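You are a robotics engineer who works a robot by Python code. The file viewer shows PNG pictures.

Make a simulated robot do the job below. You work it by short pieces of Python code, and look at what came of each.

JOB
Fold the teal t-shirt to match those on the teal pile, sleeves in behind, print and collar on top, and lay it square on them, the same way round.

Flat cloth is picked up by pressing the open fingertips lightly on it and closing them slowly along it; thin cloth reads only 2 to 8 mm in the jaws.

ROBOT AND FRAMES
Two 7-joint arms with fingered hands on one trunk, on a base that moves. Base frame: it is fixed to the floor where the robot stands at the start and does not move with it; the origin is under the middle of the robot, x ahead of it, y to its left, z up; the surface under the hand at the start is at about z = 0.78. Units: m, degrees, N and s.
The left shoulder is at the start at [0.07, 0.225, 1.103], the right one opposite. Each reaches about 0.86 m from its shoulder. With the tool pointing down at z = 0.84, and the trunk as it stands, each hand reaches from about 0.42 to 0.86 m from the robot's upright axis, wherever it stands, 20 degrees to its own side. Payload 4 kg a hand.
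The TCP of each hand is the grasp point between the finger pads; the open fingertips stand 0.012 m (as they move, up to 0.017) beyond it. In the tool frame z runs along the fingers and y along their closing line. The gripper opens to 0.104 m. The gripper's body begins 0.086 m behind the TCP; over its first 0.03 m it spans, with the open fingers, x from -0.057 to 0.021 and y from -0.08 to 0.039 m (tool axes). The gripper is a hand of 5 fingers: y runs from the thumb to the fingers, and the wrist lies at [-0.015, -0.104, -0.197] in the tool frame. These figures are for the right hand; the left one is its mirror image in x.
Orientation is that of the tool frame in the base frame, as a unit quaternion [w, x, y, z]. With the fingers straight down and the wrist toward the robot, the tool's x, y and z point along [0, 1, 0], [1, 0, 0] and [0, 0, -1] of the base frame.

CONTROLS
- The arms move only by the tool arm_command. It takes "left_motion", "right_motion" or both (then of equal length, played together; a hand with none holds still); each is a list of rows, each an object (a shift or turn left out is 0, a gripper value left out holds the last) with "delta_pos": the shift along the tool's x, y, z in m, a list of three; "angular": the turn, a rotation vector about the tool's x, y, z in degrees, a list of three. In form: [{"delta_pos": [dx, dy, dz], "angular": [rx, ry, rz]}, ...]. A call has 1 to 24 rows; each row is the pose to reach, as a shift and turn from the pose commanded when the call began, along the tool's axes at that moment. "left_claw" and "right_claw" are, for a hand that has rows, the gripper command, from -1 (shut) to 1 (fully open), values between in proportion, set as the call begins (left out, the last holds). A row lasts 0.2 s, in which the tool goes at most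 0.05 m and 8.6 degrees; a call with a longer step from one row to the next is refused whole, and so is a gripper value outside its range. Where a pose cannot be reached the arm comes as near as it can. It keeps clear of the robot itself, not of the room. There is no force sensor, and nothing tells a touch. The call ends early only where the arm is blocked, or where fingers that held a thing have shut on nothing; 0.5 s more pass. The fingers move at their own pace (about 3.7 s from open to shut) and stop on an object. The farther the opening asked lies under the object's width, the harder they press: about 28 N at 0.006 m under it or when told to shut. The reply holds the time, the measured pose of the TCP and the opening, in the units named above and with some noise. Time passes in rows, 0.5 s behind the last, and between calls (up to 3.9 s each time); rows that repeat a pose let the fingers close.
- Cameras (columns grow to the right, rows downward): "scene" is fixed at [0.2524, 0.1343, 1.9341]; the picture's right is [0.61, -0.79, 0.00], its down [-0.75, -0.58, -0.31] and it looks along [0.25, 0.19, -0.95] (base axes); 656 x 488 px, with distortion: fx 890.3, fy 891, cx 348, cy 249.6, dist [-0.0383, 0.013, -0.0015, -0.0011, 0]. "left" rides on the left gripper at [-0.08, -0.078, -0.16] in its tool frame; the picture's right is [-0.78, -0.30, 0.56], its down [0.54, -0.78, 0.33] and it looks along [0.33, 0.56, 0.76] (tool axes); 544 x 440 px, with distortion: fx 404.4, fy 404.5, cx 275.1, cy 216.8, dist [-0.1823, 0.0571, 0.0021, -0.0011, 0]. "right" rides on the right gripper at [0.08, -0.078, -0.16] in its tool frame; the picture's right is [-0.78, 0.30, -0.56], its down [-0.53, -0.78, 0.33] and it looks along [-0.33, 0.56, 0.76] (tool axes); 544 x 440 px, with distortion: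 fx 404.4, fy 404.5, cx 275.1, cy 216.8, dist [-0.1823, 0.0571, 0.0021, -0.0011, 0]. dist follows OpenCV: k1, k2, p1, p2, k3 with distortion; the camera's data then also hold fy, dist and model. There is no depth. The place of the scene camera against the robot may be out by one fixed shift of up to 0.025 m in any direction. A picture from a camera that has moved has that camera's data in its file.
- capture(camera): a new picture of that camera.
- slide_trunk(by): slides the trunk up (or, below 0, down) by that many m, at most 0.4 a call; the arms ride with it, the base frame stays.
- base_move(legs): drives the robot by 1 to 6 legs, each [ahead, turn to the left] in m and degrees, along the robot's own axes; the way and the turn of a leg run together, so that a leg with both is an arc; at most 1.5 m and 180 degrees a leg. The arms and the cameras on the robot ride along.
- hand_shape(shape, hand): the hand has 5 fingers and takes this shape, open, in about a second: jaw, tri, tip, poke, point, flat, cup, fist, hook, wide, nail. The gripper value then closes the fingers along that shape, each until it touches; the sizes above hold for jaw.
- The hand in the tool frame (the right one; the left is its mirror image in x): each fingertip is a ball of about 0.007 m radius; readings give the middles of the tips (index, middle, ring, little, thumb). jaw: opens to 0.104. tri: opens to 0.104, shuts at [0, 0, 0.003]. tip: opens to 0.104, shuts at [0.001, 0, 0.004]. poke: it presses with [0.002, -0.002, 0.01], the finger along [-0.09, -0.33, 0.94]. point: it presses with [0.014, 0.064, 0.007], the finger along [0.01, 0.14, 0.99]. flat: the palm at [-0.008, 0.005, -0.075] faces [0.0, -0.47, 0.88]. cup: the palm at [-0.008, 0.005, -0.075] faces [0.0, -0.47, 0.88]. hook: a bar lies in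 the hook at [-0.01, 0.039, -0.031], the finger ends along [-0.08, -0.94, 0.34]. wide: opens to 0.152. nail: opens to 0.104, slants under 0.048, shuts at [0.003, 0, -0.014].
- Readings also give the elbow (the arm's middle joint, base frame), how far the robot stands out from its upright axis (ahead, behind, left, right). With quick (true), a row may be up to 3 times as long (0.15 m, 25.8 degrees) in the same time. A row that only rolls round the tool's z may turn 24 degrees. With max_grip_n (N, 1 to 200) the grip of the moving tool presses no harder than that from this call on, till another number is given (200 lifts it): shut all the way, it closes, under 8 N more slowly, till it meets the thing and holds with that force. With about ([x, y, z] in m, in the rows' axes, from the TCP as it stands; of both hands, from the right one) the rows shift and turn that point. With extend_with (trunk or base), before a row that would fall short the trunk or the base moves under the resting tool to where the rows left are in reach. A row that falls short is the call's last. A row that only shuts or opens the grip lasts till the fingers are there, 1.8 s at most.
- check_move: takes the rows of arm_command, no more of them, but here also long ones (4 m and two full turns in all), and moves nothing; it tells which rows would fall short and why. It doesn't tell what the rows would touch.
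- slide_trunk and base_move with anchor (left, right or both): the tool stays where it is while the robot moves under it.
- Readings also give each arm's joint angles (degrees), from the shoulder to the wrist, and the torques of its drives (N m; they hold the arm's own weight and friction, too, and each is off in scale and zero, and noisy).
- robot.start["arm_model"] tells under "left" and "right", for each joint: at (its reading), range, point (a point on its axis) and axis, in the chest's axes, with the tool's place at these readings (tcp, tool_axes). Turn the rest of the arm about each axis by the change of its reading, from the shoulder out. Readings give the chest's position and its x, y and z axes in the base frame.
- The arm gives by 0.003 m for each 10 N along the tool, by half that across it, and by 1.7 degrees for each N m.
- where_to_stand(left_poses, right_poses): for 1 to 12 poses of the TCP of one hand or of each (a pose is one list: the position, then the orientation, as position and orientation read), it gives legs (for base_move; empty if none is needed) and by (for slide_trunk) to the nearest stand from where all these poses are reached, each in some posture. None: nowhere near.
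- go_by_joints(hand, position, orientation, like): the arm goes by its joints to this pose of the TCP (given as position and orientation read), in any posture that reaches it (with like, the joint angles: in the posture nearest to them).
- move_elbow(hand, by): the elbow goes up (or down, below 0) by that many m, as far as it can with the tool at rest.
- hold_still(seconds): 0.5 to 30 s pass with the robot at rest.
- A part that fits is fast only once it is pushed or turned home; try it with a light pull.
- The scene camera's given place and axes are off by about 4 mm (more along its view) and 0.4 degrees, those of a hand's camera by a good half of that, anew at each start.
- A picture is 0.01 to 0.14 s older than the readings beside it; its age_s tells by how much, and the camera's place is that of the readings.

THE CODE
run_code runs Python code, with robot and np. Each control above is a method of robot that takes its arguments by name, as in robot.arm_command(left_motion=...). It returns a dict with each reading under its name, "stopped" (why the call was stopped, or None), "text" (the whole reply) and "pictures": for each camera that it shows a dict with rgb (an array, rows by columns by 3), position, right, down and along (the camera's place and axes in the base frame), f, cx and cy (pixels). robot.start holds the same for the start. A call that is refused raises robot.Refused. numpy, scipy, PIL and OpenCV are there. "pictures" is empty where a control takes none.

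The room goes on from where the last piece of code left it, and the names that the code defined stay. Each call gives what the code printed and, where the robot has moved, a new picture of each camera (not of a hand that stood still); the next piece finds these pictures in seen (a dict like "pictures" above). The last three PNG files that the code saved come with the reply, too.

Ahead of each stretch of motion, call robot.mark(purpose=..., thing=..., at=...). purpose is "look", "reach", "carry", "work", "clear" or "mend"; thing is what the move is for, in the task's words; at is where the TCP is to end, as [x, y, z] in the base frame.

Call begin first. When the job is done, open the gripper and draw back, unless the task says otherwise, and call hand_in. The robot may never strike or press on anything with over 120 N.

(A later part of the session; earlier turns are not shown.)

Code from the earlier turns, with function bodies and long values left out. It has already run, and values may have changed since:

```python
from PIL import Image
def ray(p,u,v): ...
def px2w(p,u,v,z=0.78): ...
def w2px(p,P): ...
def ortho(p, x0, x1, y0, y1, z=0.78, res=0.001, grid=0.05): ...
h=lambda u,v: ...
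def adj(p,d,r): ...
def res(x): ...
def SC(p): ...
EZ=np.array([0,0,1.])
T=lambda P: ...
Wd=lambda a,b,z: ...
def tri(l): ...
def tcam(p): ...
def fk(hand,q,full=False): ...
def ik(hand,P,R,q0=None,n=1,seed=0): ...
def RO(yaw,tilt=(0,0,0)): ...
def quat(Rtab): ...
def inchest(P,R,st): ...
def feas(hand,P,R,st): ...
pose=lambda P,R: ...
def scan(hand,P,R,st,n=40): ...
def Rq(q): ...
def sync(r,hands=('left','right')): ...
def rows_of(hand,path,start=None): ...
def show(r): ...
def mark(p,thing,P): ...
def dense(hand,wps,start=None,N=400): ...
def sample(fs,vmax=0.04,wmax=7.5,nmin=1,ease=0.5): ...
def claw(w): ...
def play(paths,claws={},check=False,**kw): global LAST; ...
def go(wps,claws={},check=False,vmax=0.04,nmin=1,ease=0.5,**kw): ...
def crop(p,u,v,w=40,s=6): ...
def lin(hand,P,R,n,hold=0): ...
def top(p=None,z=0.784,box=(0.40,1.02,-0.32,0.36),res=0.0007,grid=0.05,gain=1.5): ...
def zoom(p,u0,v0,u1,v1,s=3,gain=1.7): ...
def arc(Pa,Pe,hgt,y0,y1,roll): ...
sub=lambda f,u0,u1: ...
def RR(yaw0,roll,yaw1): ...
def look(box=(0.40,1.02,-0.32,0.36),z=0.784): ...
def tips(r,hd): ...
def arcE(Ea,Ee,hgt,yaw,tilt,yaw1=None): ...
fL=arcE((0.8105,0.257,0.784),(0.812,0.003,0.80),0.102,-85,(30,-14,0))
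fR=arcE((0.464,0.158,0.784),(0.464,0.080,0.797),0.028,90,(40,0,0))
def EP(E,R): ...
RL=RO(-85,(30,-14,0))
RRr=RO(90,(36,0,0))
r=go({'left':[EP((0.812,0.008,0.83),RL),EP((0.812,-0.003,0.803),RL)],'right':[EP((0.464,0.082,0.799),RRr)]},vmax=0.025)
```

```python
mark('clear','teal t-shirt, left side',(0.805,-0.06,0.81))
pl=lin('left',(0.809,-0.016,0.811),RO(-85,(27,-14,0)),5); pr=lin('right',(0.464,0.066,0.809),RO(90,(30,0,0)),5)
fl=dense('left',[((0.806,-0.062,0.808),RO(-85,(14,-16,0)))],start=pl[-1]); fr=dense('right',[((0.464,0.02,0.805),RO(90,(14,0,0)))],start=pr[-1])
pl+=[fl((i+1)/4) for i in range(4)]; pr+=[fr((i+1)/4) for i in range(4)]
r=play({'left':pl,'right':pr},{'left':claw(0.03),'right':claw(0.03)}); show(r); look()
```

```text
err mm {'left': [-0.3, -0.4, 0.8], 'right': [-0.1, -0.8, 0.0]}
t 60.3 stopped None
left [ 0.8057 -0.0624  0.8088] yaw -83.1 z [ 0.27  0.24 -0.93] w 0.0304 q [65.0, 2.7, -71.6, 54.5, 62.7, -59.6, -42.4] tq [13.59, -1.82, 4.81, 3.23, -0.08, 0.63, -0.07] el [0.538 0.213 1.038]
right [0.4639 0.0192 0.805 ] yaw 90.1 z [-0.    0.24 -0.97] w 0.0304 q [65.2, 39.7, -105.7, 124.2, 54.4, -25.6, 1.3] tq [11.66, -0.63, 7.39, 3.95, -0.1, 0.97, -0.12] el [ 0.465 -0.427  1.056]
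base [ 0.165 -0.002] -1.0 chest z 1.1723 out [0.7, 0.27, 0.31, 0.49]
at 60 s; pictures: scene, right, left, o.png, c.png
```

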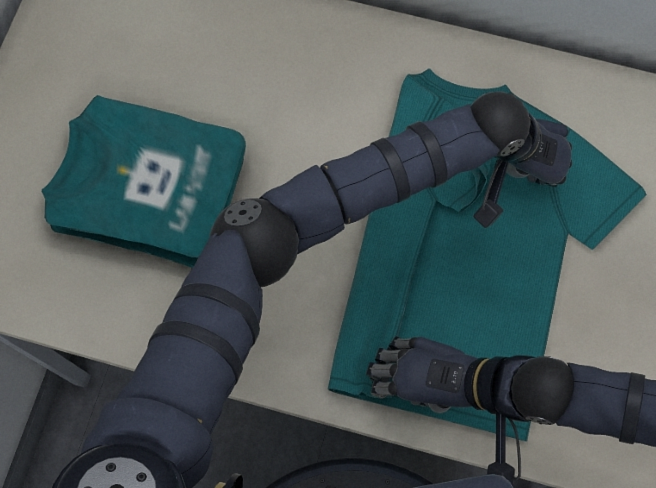

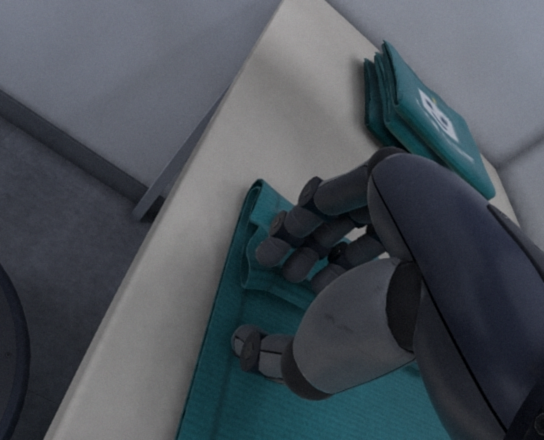

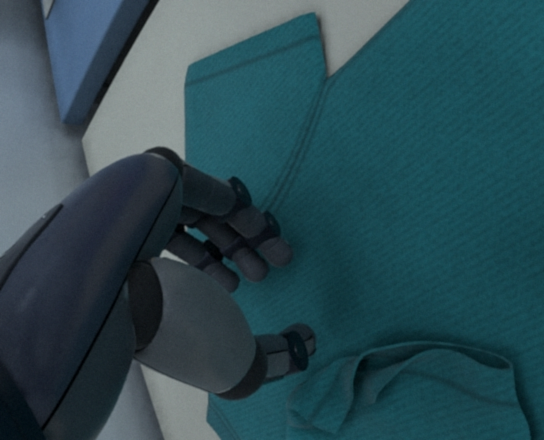

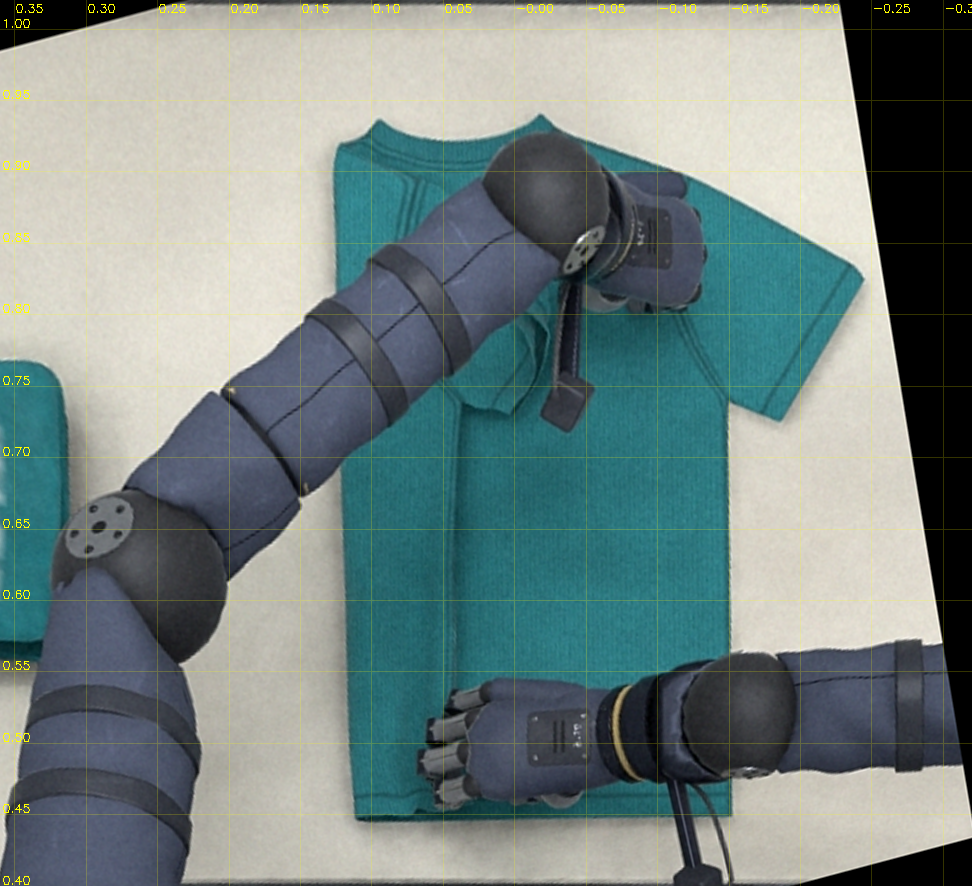

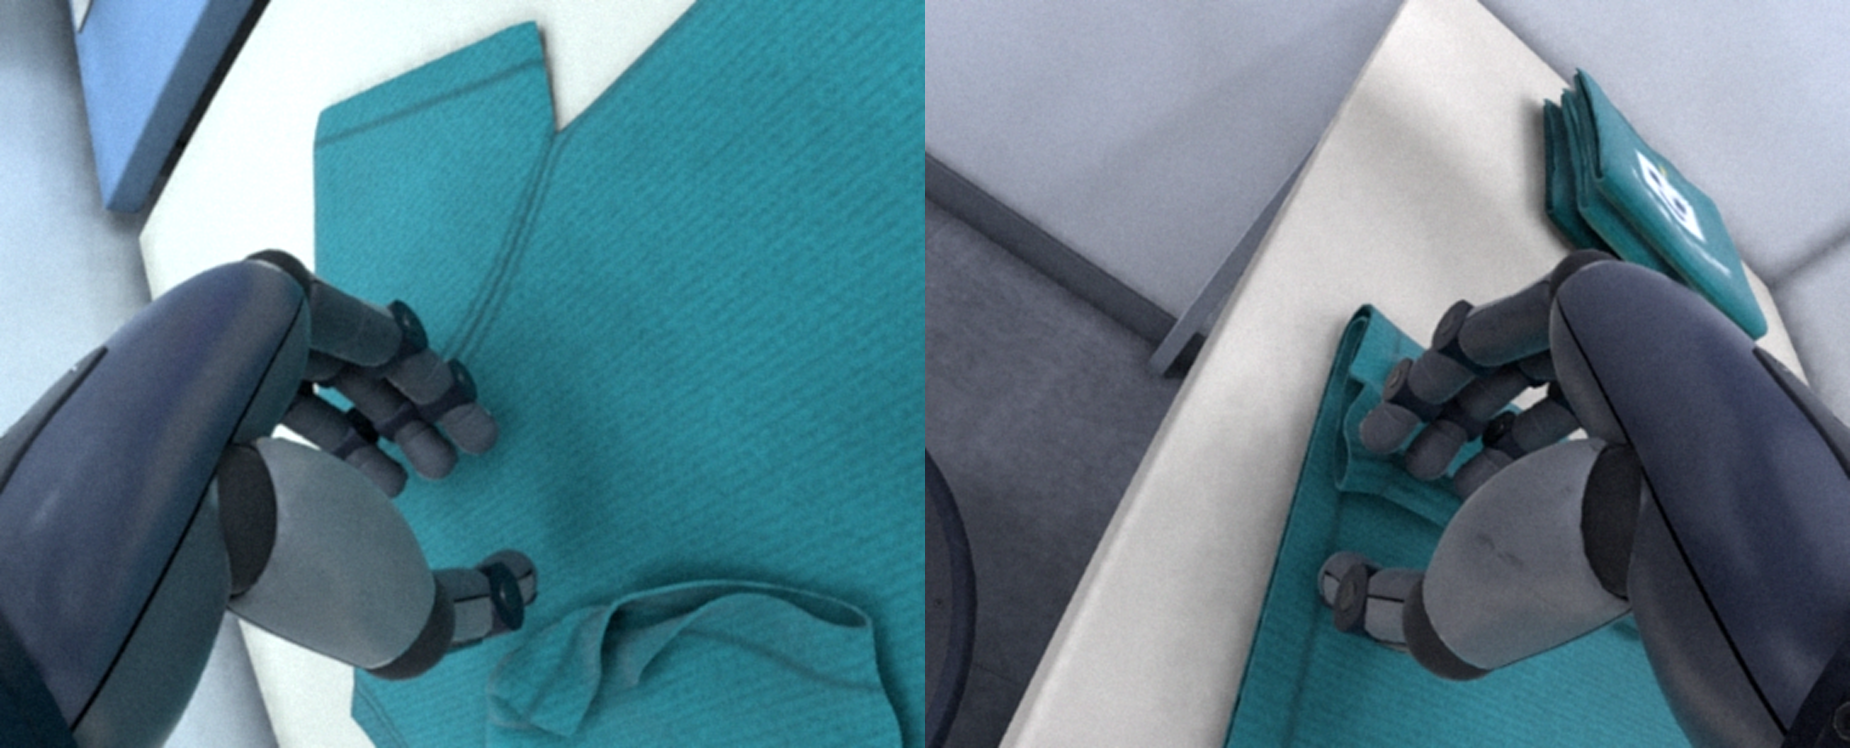

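```python
pl_=robot.capture(camera='left')['pictures']['left']
print([T(px2w(pl_,u,v,0.797)).round(3) for u,v in [(336,432),(375,403),(288,405),(320,370),(360,355),(450,342),(512,362)]])
print('right sleeve',[T(px2w(pl_,u,v,0.784)).round(3) for u,v in [(189,65),(315,12),(328,78)]])
Image.fromarray(zoom(pl_,240,300,544,440,4,2.0)).save('c.png')
Image.fromarray(top(pl_,z=0.795,box=(0.70,0.95,-0.1,0.1),res=0.0003,grid=0.02,gain=2)).save('o.png')
```

```text
[array([0.818, 0.007, 0.797]), array([ 0.79 , -0.001,  0.797]), array([ 0.842, -0.012,  0.797]), array([ 0.812, -0.023,  0.797]), array([ 0.786, -0.023,  0.797]), array([ 0.745, -0.014,  0.797]), array([0.727, 0.001, 0.797])]
right sleeve [array([ 0.825, -0.244,  0.784]), array([ 0.727, -0.186,  0.784]), array([ 0.741, -0.149,  0.784])]
at 60 s; pictures: c.png, o.png
```

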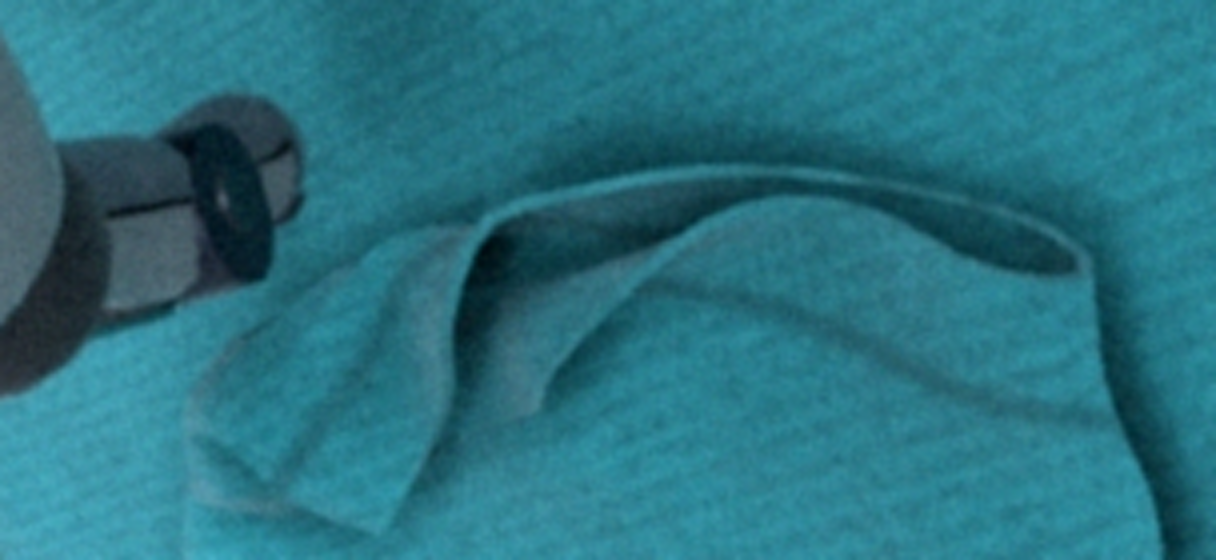

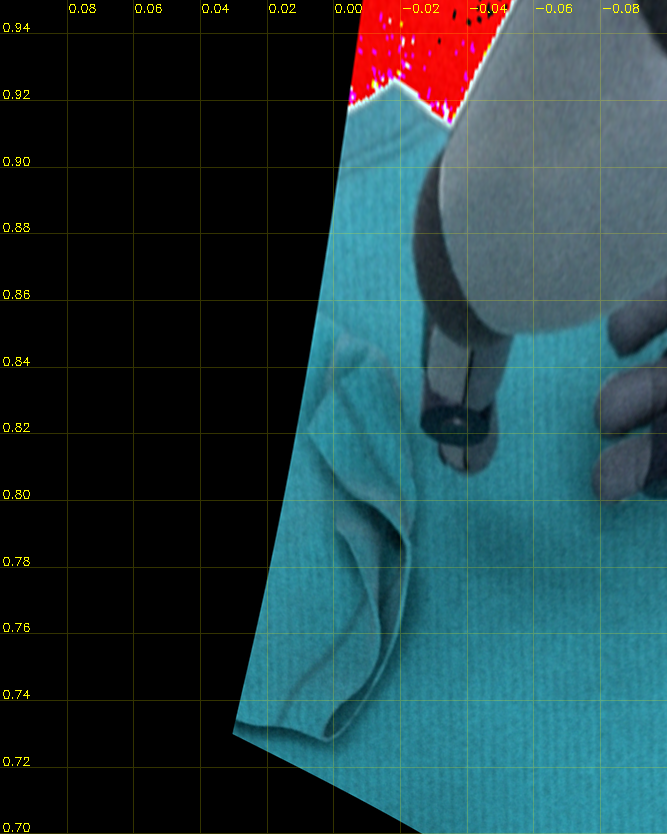

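```python
Rs=RO(-88,(14,-7,0)); idx=np.array(r['left_fingertips'][0])
TI=lambda p,R:(np.array(p,float)-R@idx,R)
w={'left':[TI((0.812,-0.04,0.822),Rs),TI((0.813,0.008,0.818),Rs),TI((0.813,0.016,0.80),Rs),TI((0.813,0.0,0.7955),Rs),TI((0.813,-0.035,0.7945),Rs),TI((0.811,-0.068,0.7945),RO(-88,(12,-12,0)))],
   'right':[((0.464,0.0,0.83),RO(88,(8,0,0))),((0.47,-0.05,0.86),RO(80))]}
c=go(w,check=True,vmax=0.02)
if 'short' not in c['text']:
    mark('work','teal t-shirt, smooth left sleeve tip',(0.81,-0.05,0.80))
    r=go(w,vmax=0.024,ease=0.2); show(r); look()
```

```text
every row is in reach
left fingertips at the last pose, as now bent (base frame): [[0.777, 0.242, 0.795], [0.792, 0.248, 0.799], [0.807, 0.252, 0.806], [0.82, 0.253, 0.82], [0.763, 0.284, 0.806]]
right fingertips at the last pose, as now bent (base frame): [[0.444, 0.151, 0.856], [0.46, 0.155, 0.856], [0.477, 0.159, 0.86], [0.491, 0.163, 0.872], [0.459, 0.108, 0.857]]
err mm {'left': [0.2, -0.2, -0.3], 'right': [0.4, -0.2, 0.1]}
t 62.9 stopped None
left [ 0.8152 -0.0474  0.8039] yaw -86.8 z [ 0.21  0.21 -0.96] w 0.0304 q [65.7, 1.1, -68.1, 45.4, 70.5, -61.7, -54.3] tq [14.22, -2.92, 4.33, 2.79, 0.24, 0.58, -0.13] el [0.54  0.205 1.044]
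right [ 0.4704 -0.0502  0.8601] yaw 80.3 z [-0.  0. -1.] w 0.0304 q [74.2, 47.7, -100.9, 136.5, 57.8, -46.2, 14.1] tq [11.87, -0.05, 6.44, 3.26, 0.01, 0.82, -0.19] el [ 0.452 -0.462  1.105]
base [ 0.165 -0.002] -1.0 chest z 1.1732 out [0.7, 0.27, 0.31, 0.52]
at 63 s; pictures: scene, right, left, o.png, c.png
```

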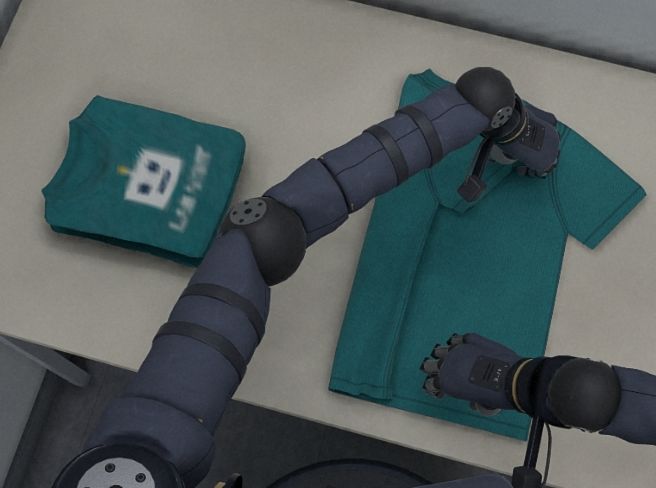

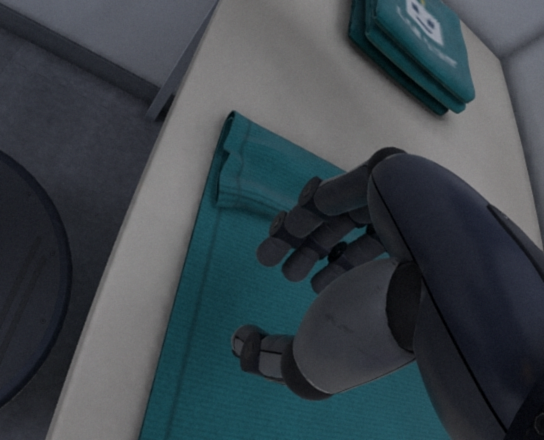

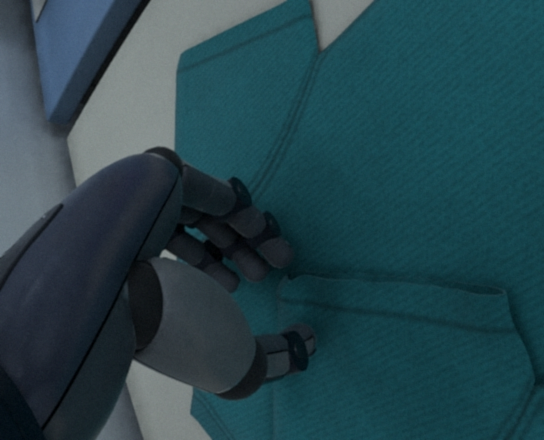

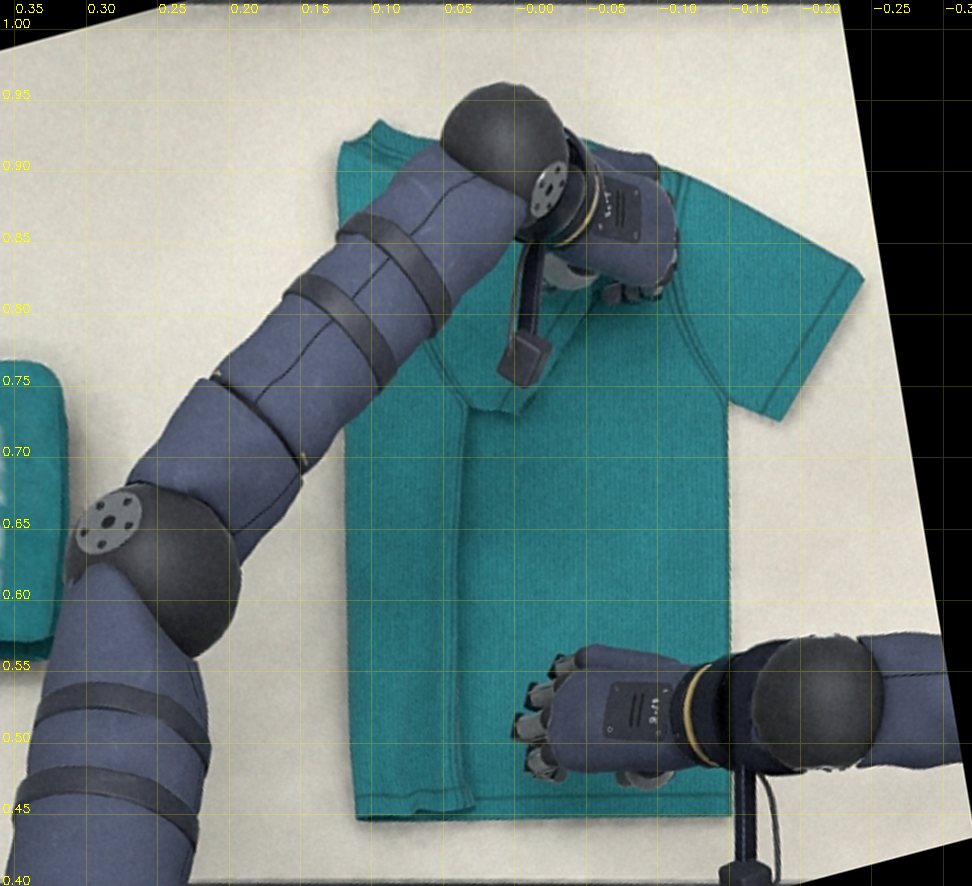

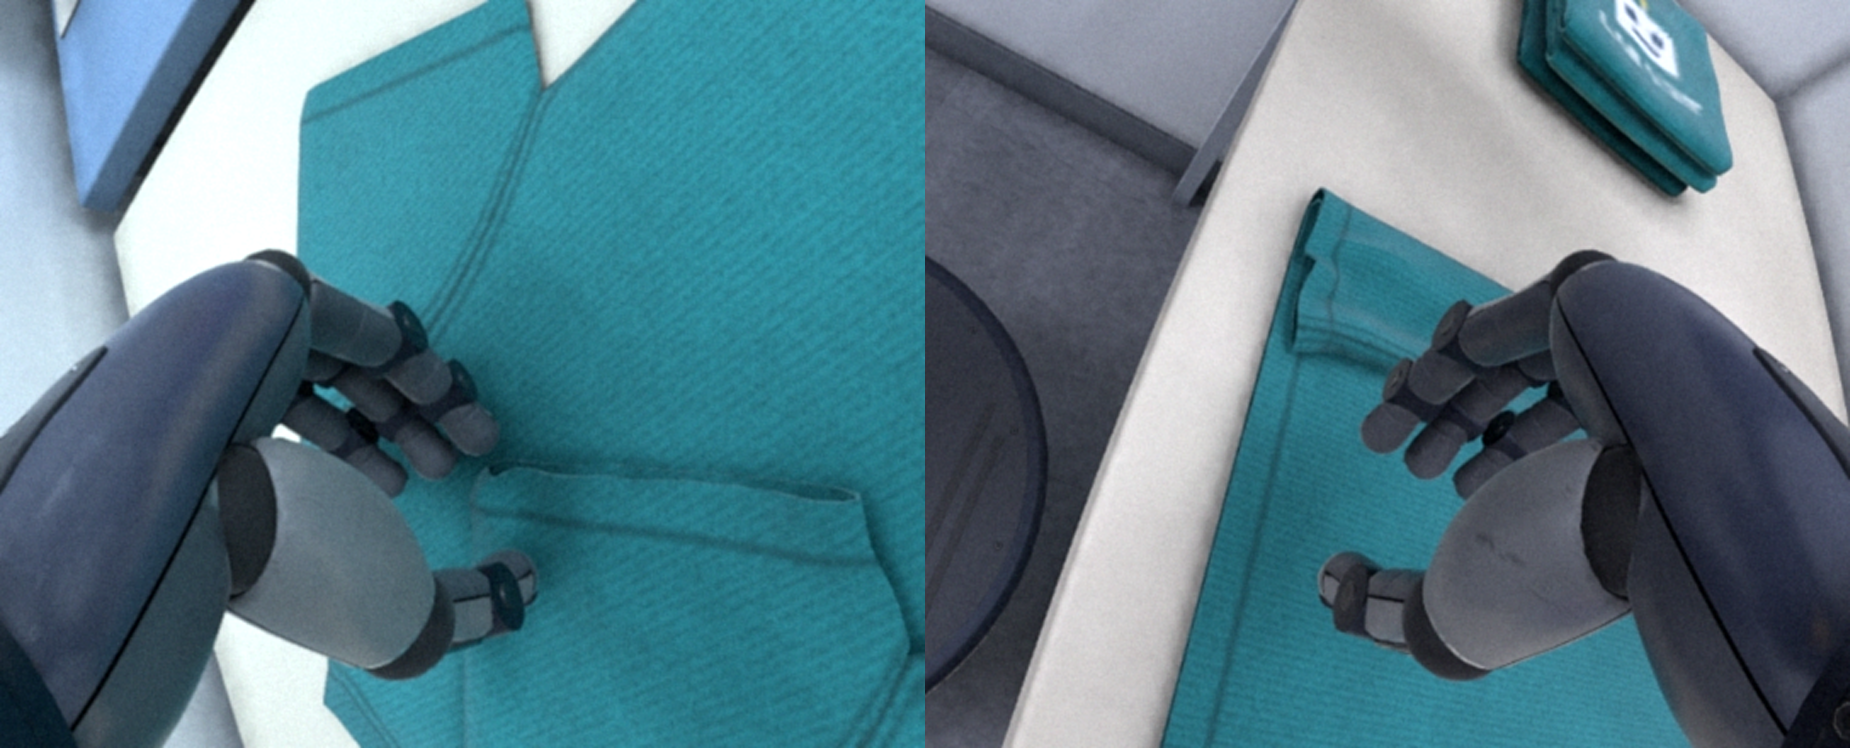

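```python
wa={'left':[((0.78,-0.02,0.85),RO(-85,(6,-6,0))),((0.60,-0.01,0.865),RO(-85)),((0.48,-0.10,0.84),RO(-90)),((0.464,-0.124,0.81),RO(-90))],
    'right':[((0.53,-0.16,0.865),RO(75)),((0.70,-0.21,0.86),RO(75)),((0.81,-0.212,0.835),RO(80)),((0.823,-0.212,0.81),RO(82))]}
for pitch,yaw1 in [(-14,82),(-24,75),(-30,70)]:
    fR=arcE((0.825,-0.194,0.784),(0.822,0.060,0.806),0.10,82,(-25,pitch,0),yaw1)
    fL=arcE((0.464,-0.107,0.784),(0.464,-0.055,0.799),0.022,-90,(-28,0,0))
    us=[0,0.25,0.5,0.75,1]
    w2={'left':wa['left']+[fL(u) for u in us]+[((0.464,0.01,0.805),RO(-90,(-14,0,0)))],'right':wa['right']+[fR(u) for u in us]+[((0.822,0.115,0.805),RO(yaw1,(-10,pitch,0)))]}
    print(pitch,yaw1); c=play(w2,check=True)
```

```text
-14 82
every row is in reach
left fingertips at the last pose, as now bent (base frame): [[0.428, 0.162, 0.806], [0.444, 0.167, 0.806], [0.459, 0.173, 0.811], [0.474, 0.18, 0.823], [0.418, 0.204, 0.797]]
right fingertips at the last pose, as now bent (base frame): [[0.709, 0.435, 0.797], [0.724, 0.441, 0.801], [0.739, 0.445, 0.809], [0.749, 0.451, 0.824], [0.724, 0.394, 0.805]]
-24 75
every row is in reach
left fingertips at the last pose, as now bent (base frame): [[0.428, 0.162, 0.806], [0.444, 0.167, 0.806], [0.459, 0.173, 0.811], [0.474, 0.18, 0.823], [0.418, 0.204, 0.797]]
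right fingertips at the last pose, as now bent (base frame): [[0.712, 0.437, 0.797], [0.727, 0.44, 0.805], [0.741, 0.442, 0.816], [0.749, 0.445, 0.833], [0.722, 0.393, 0.804]]
-30 70
every row is in reach
left fingertips at the last pose, as now bent (base frame): [[0.428, 0.162, 0.806], [0.444, 0.167, 0.806], [0.459, 0.173, 0.811], [0.474, 0.18, 0.823], [0.418, 0.204, 0.797]]
right fingertips at the last pose, as now bent (base frame): [[0.714, 0.438, 0.799], [0.729, 0.439, 0.808], [0.741, 0.44, 0.82], [0.748, 0.441, 0.838], [0.721, 0.393, 0.802]]
at 63 s; pictures: scene
```

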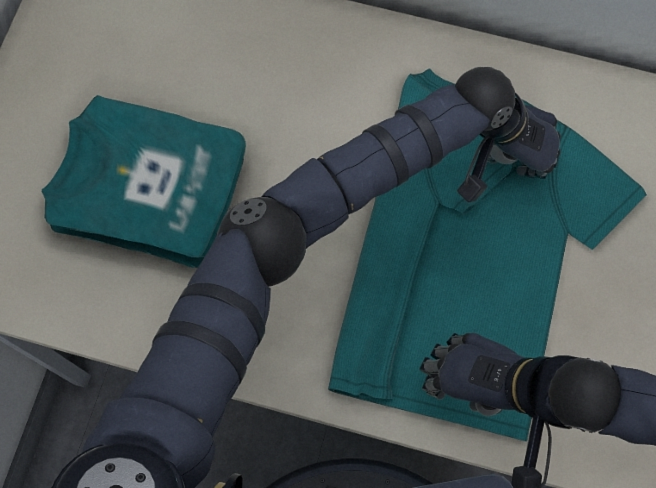

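```python
mark('reach','teal t-shirt, right sleeve and hem corner',(0.823,-0.212,0.79))
r=go(wa,{'left':claw(0.036),'right':claw(0.037)}); show(r); look(); print(tips(r,'left'),tips(r,'right'))
```

```text
err mm {'left': [-0.6, 0.5, -0.5], 'right': [-0.4, 0.4, -0.5]}
t 66.6 stopped None
left [ 0.4634 -0.1235  0.8095] yaw -89.8 z [ 0.  0. -1.] w 0.0359 q [42.7, 14.7, -77.5, 114.7, 46.9, -68.4, -0.5] tq [7.48, -2.69, 4.89, 4.62, -0.22, 0.87, -0.06] el [0.459 0.283 0.938]
right [ 0.8226 -0.2116  0.8095] yaw 81.9 z [-0.01 -0.   -1.  ] w 0.0359 q [73.4, 23.9, -86.4, 34.1, 122.1, -68.2, -84.3] tq [20.48, 0.79, 5.41, 0.54, 0.76, 0.18, -0.1] el [ 0.525 -0.348  1.086]
base [ 0.165 -0.002] -1.0 chest z 1.1732 out [0.73, 0.27, 0.35, 0.4]
[[ 0.457 -0.148  0.806]
 [ 0.474 -0.148  0.806]
 [ 0.49  -0.149  0.81 ]
 [ 0.506 -0.151  0.821]
 [ 0.463 -0.097  0.806]] [[ 0.82  -0.185  0.806]
 [ 0.838 -0.188  0.806]
 [ 0.855 -0.189  0.81 ]
 [ 0.869 -0.19   0.821]
 [ 0.819 -0.237  0.806]]
at 67 s; pictures: scene, right, left, o.png, c.png
```

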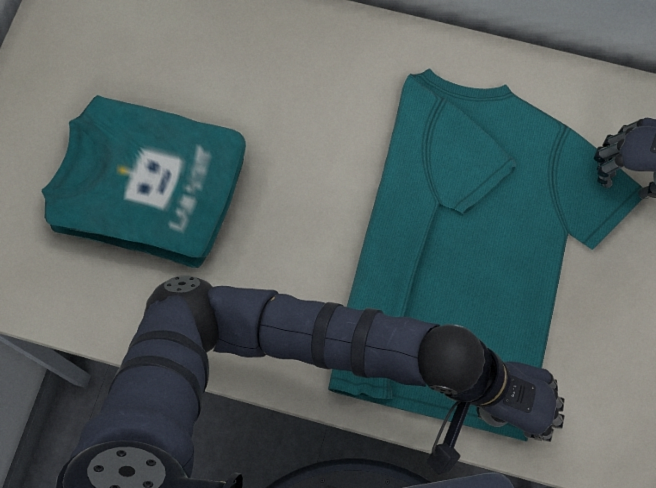

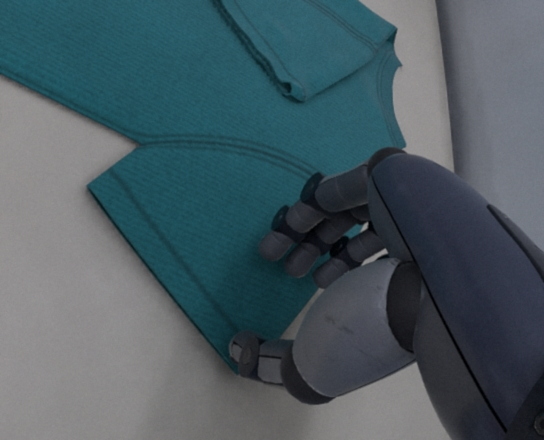

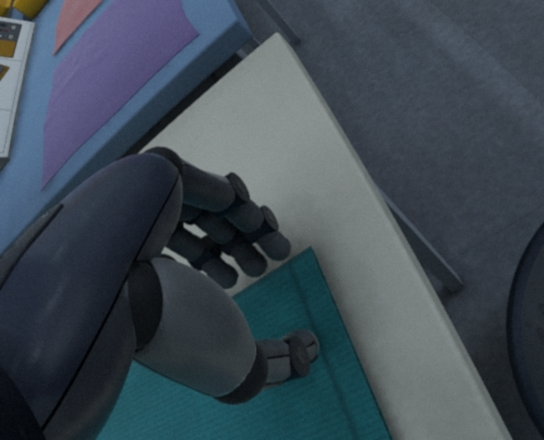

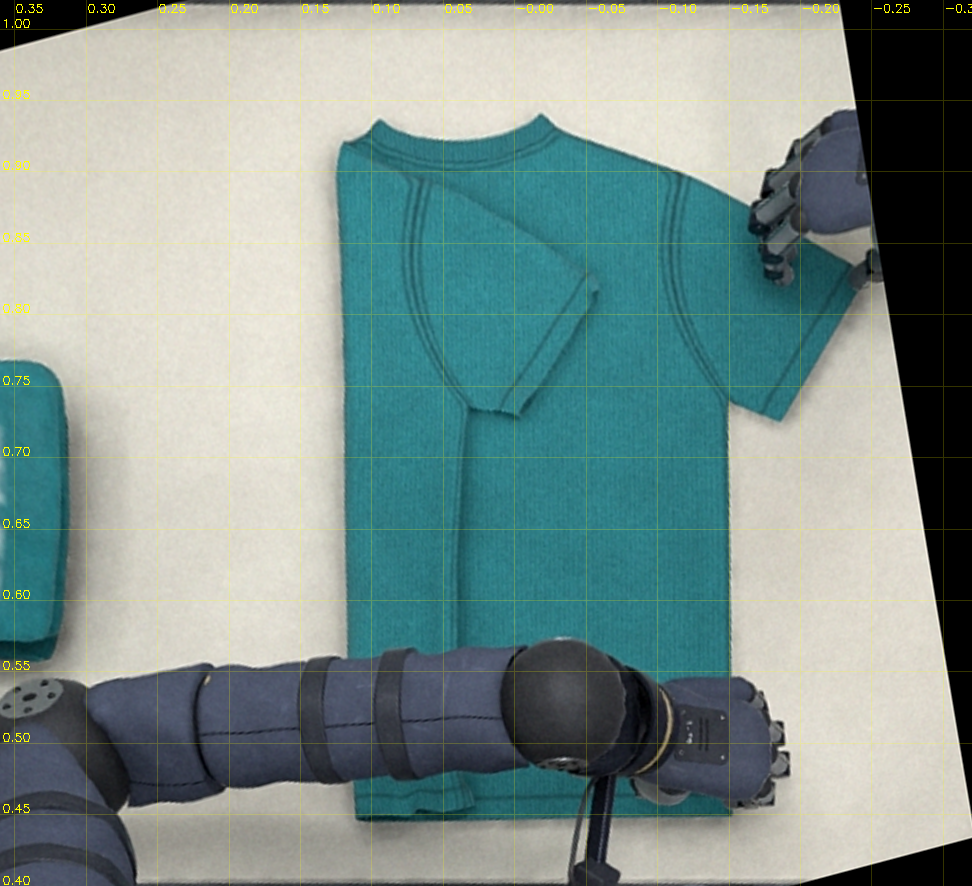

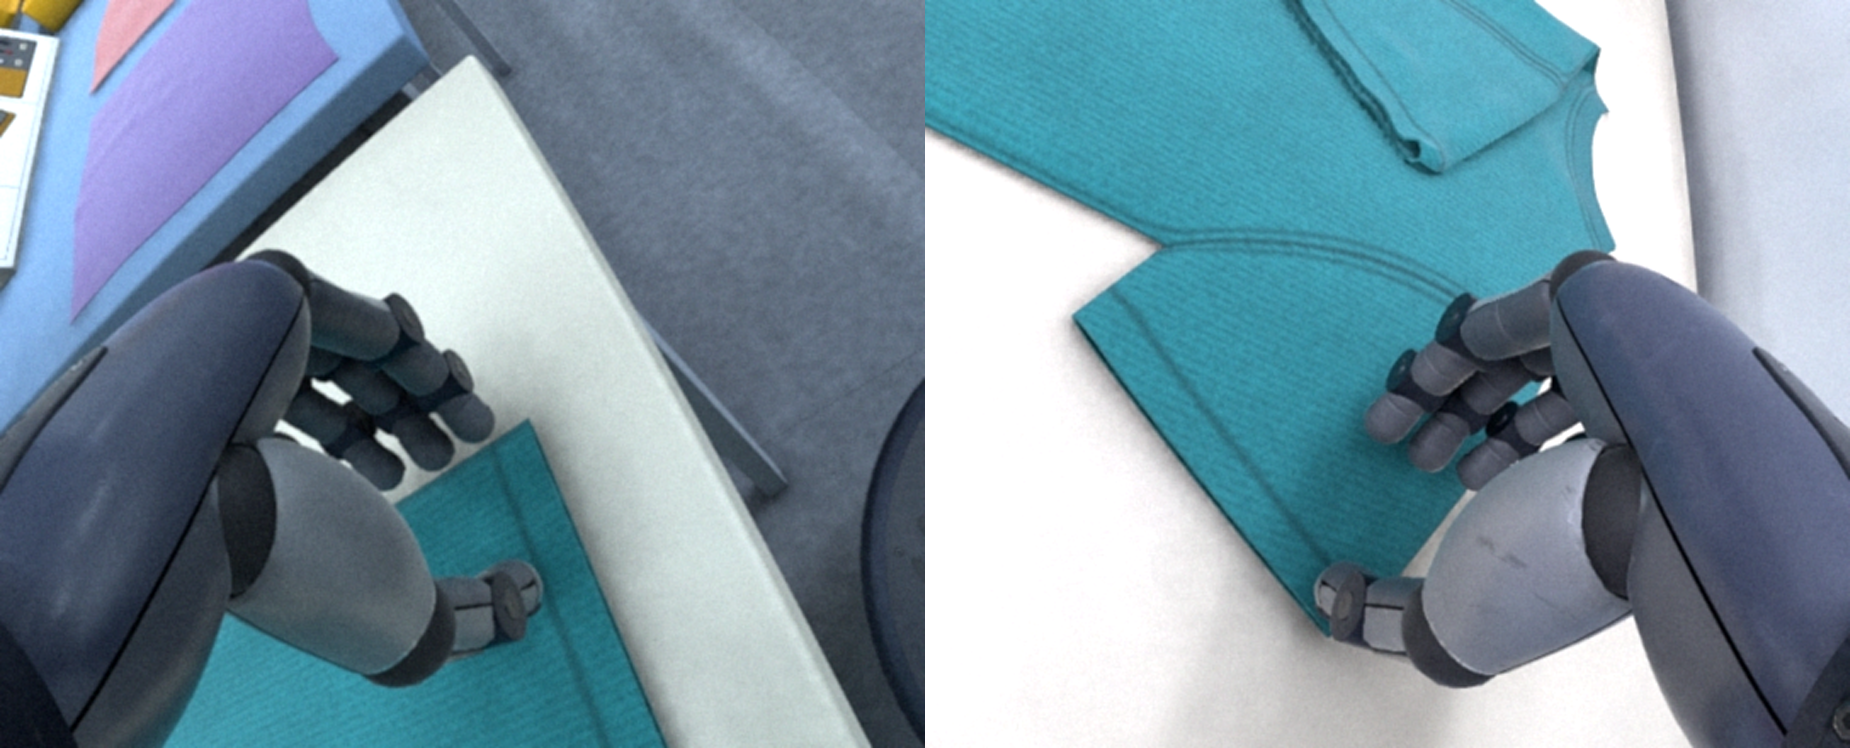

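```python
print(T(px2w(seen['left'],311,247,0.784)).round(3),T(px2w(seen['right'],237,374,0.784)).round(3))
r=go({'left':[((0.464,-0.1235,0.7902),RO(-90))],'right':[((0.824,-0.2115,0.7905),RO(82))]},nmin=3,ease=0.9)
mark('work','teal t-shirt, pinch right edge',(0.826,-0.194,0.79))
r=play({'left':lin('left',(0.464,-0.106,0.7905),RO(-90),7,1),'right':lin('right',(0.826,-0.194,0.7908),RO(82),7,1)},{'left':-1,'right':-1}); show(r); look()
```

```text
[ 0.449 -0.151  0.784] [ 0.829 -0.249  0.784]
err mm {'left': [-1.3, -0.2, 2.7], 'right': [-0.1, 0.0, 3.8]}
err mm {'left': [-1.3, -1.6, 3.5], 'right': [-0.1, -0.2, 3.8]}
t 69.7 stopped None
left [ 0.4627 -0.1076  0.794 ] yaw -89.8 z [ 0.01 -0.   -1.  ] w 0.0 q [41.2, 18.1, -78.0, 115.3, 46.5, -65.7, -2.5] tq [6.19, -0.37, 2.56, 1.98, -0.39, -0.09, -0.21] el [0.451 0.302 0.935]
right [ 0.8259 -0.1942  0.7946] yaw 81.8 z [-0. -0. -1.] w 0.0 q [71.9, 19.8, -85.2, 29.4, 121.1, -67.5, -85.7] tq [16.46, -0.48, 3.51, 0.15, 0.49, 0.11, -0.26] el [ 0.529 -0.326  1.076]
base [ 0.165 -0.002] -1.0 chest z 1.1732 out [0.73, 0.27, 0.37, 0.38]
at 72 s; pictures: scene, right, left, o.png, c.png
```

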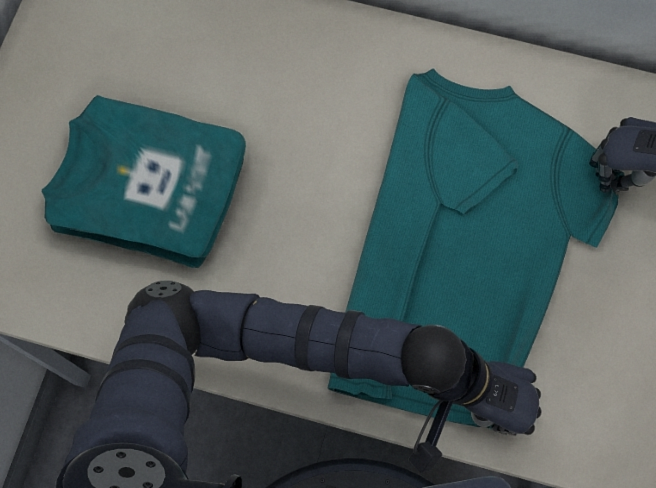

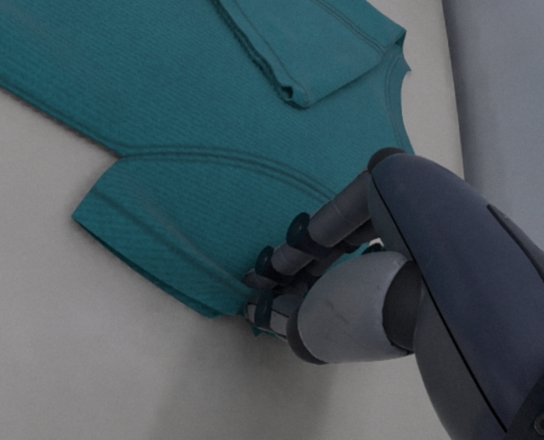

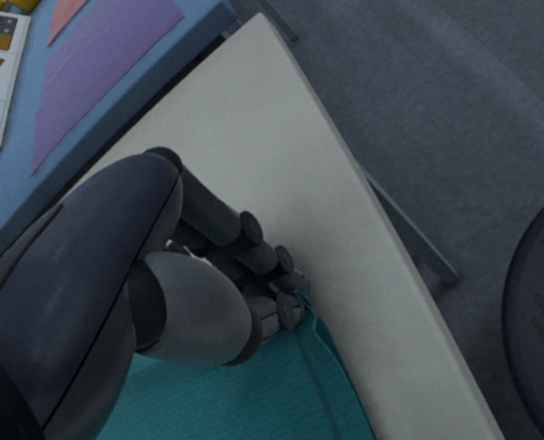

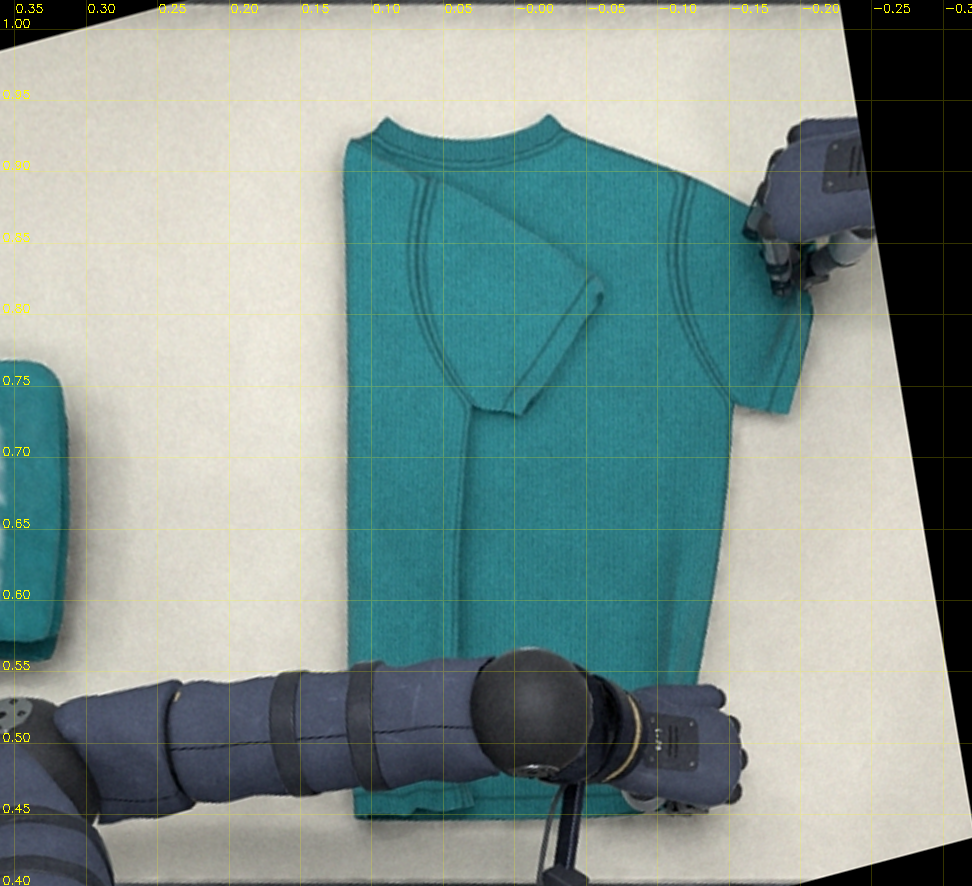

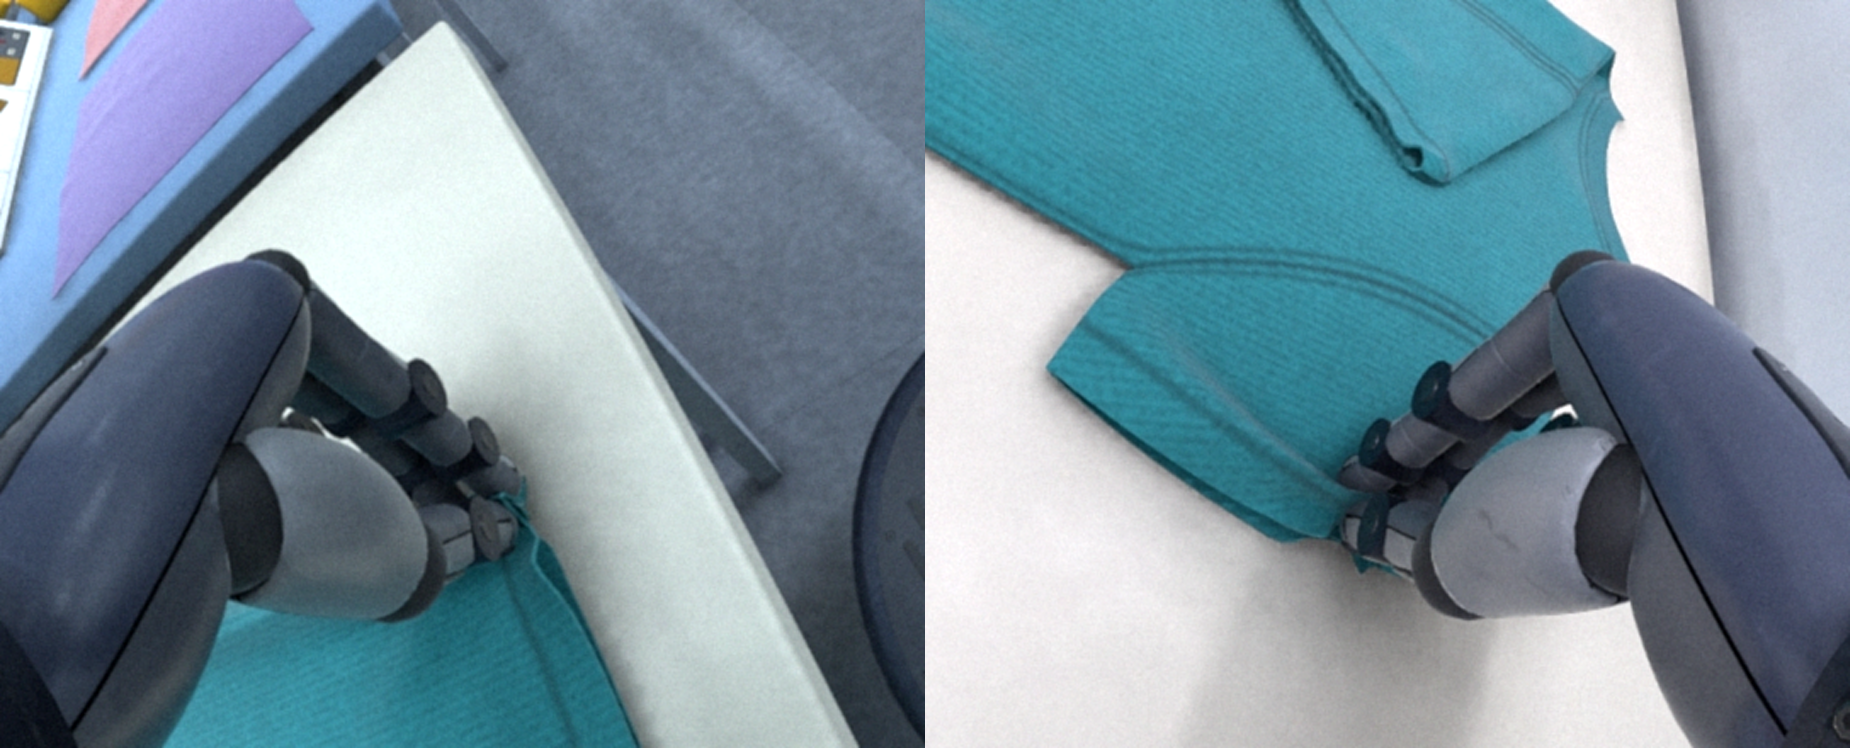

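```python
fR=arcE((0.826,-0.194,0.784),(0.824,0.056,0.807),0.097,82,(-26,-19,0),79)
fL=arcE((0.464,-0.107,0.784),(0.464,-0.050,0.799),0.018,-90,(-28,0,0))
mark('work','teal t-shirt, fold right side in',(0.824,0.06,0.815))
r=play(sample({'left':fL,'right':fR},vmax=0.03)); show(r); look()
```

```text
err mm {'left': [0.0, 0.4, -0.2], 'right': [-0.3, 0.7, 0.2]}
t 76.8 stopped None
left [ 0.464  -0.0449  0.8076] yaw -90.2 z [ 0.   -0.47 -0.88] w 0.0 q [32.2, 43.3, -74.7, 120.7, 75.4, -27.7, -37.6] tq [5.54, 2.26, 4.19, 4.91, 0.19, 0.83, -0.07] el [0.378 0.431 0.963]
right [0.8205 0.061  0.8157] yaw 74.8 z [ 0.31 -0.42 -0.85] w 0.0 q [78.8, -6.5, -101.3, 45.6, 74.7, -51.8, -27.8] tq [18.96, -2.58, 6.01, -0.5, -0.33, 0.57, -0.11] el [ 0.549 -0.176  1.107]
base [ 0.165 -0.002] -1.0 chest z 1.1741 out [0.7, 0.27, 0.51, 0.31]
at 77 s; pictures: scene, right, left, o.png, c.png
```

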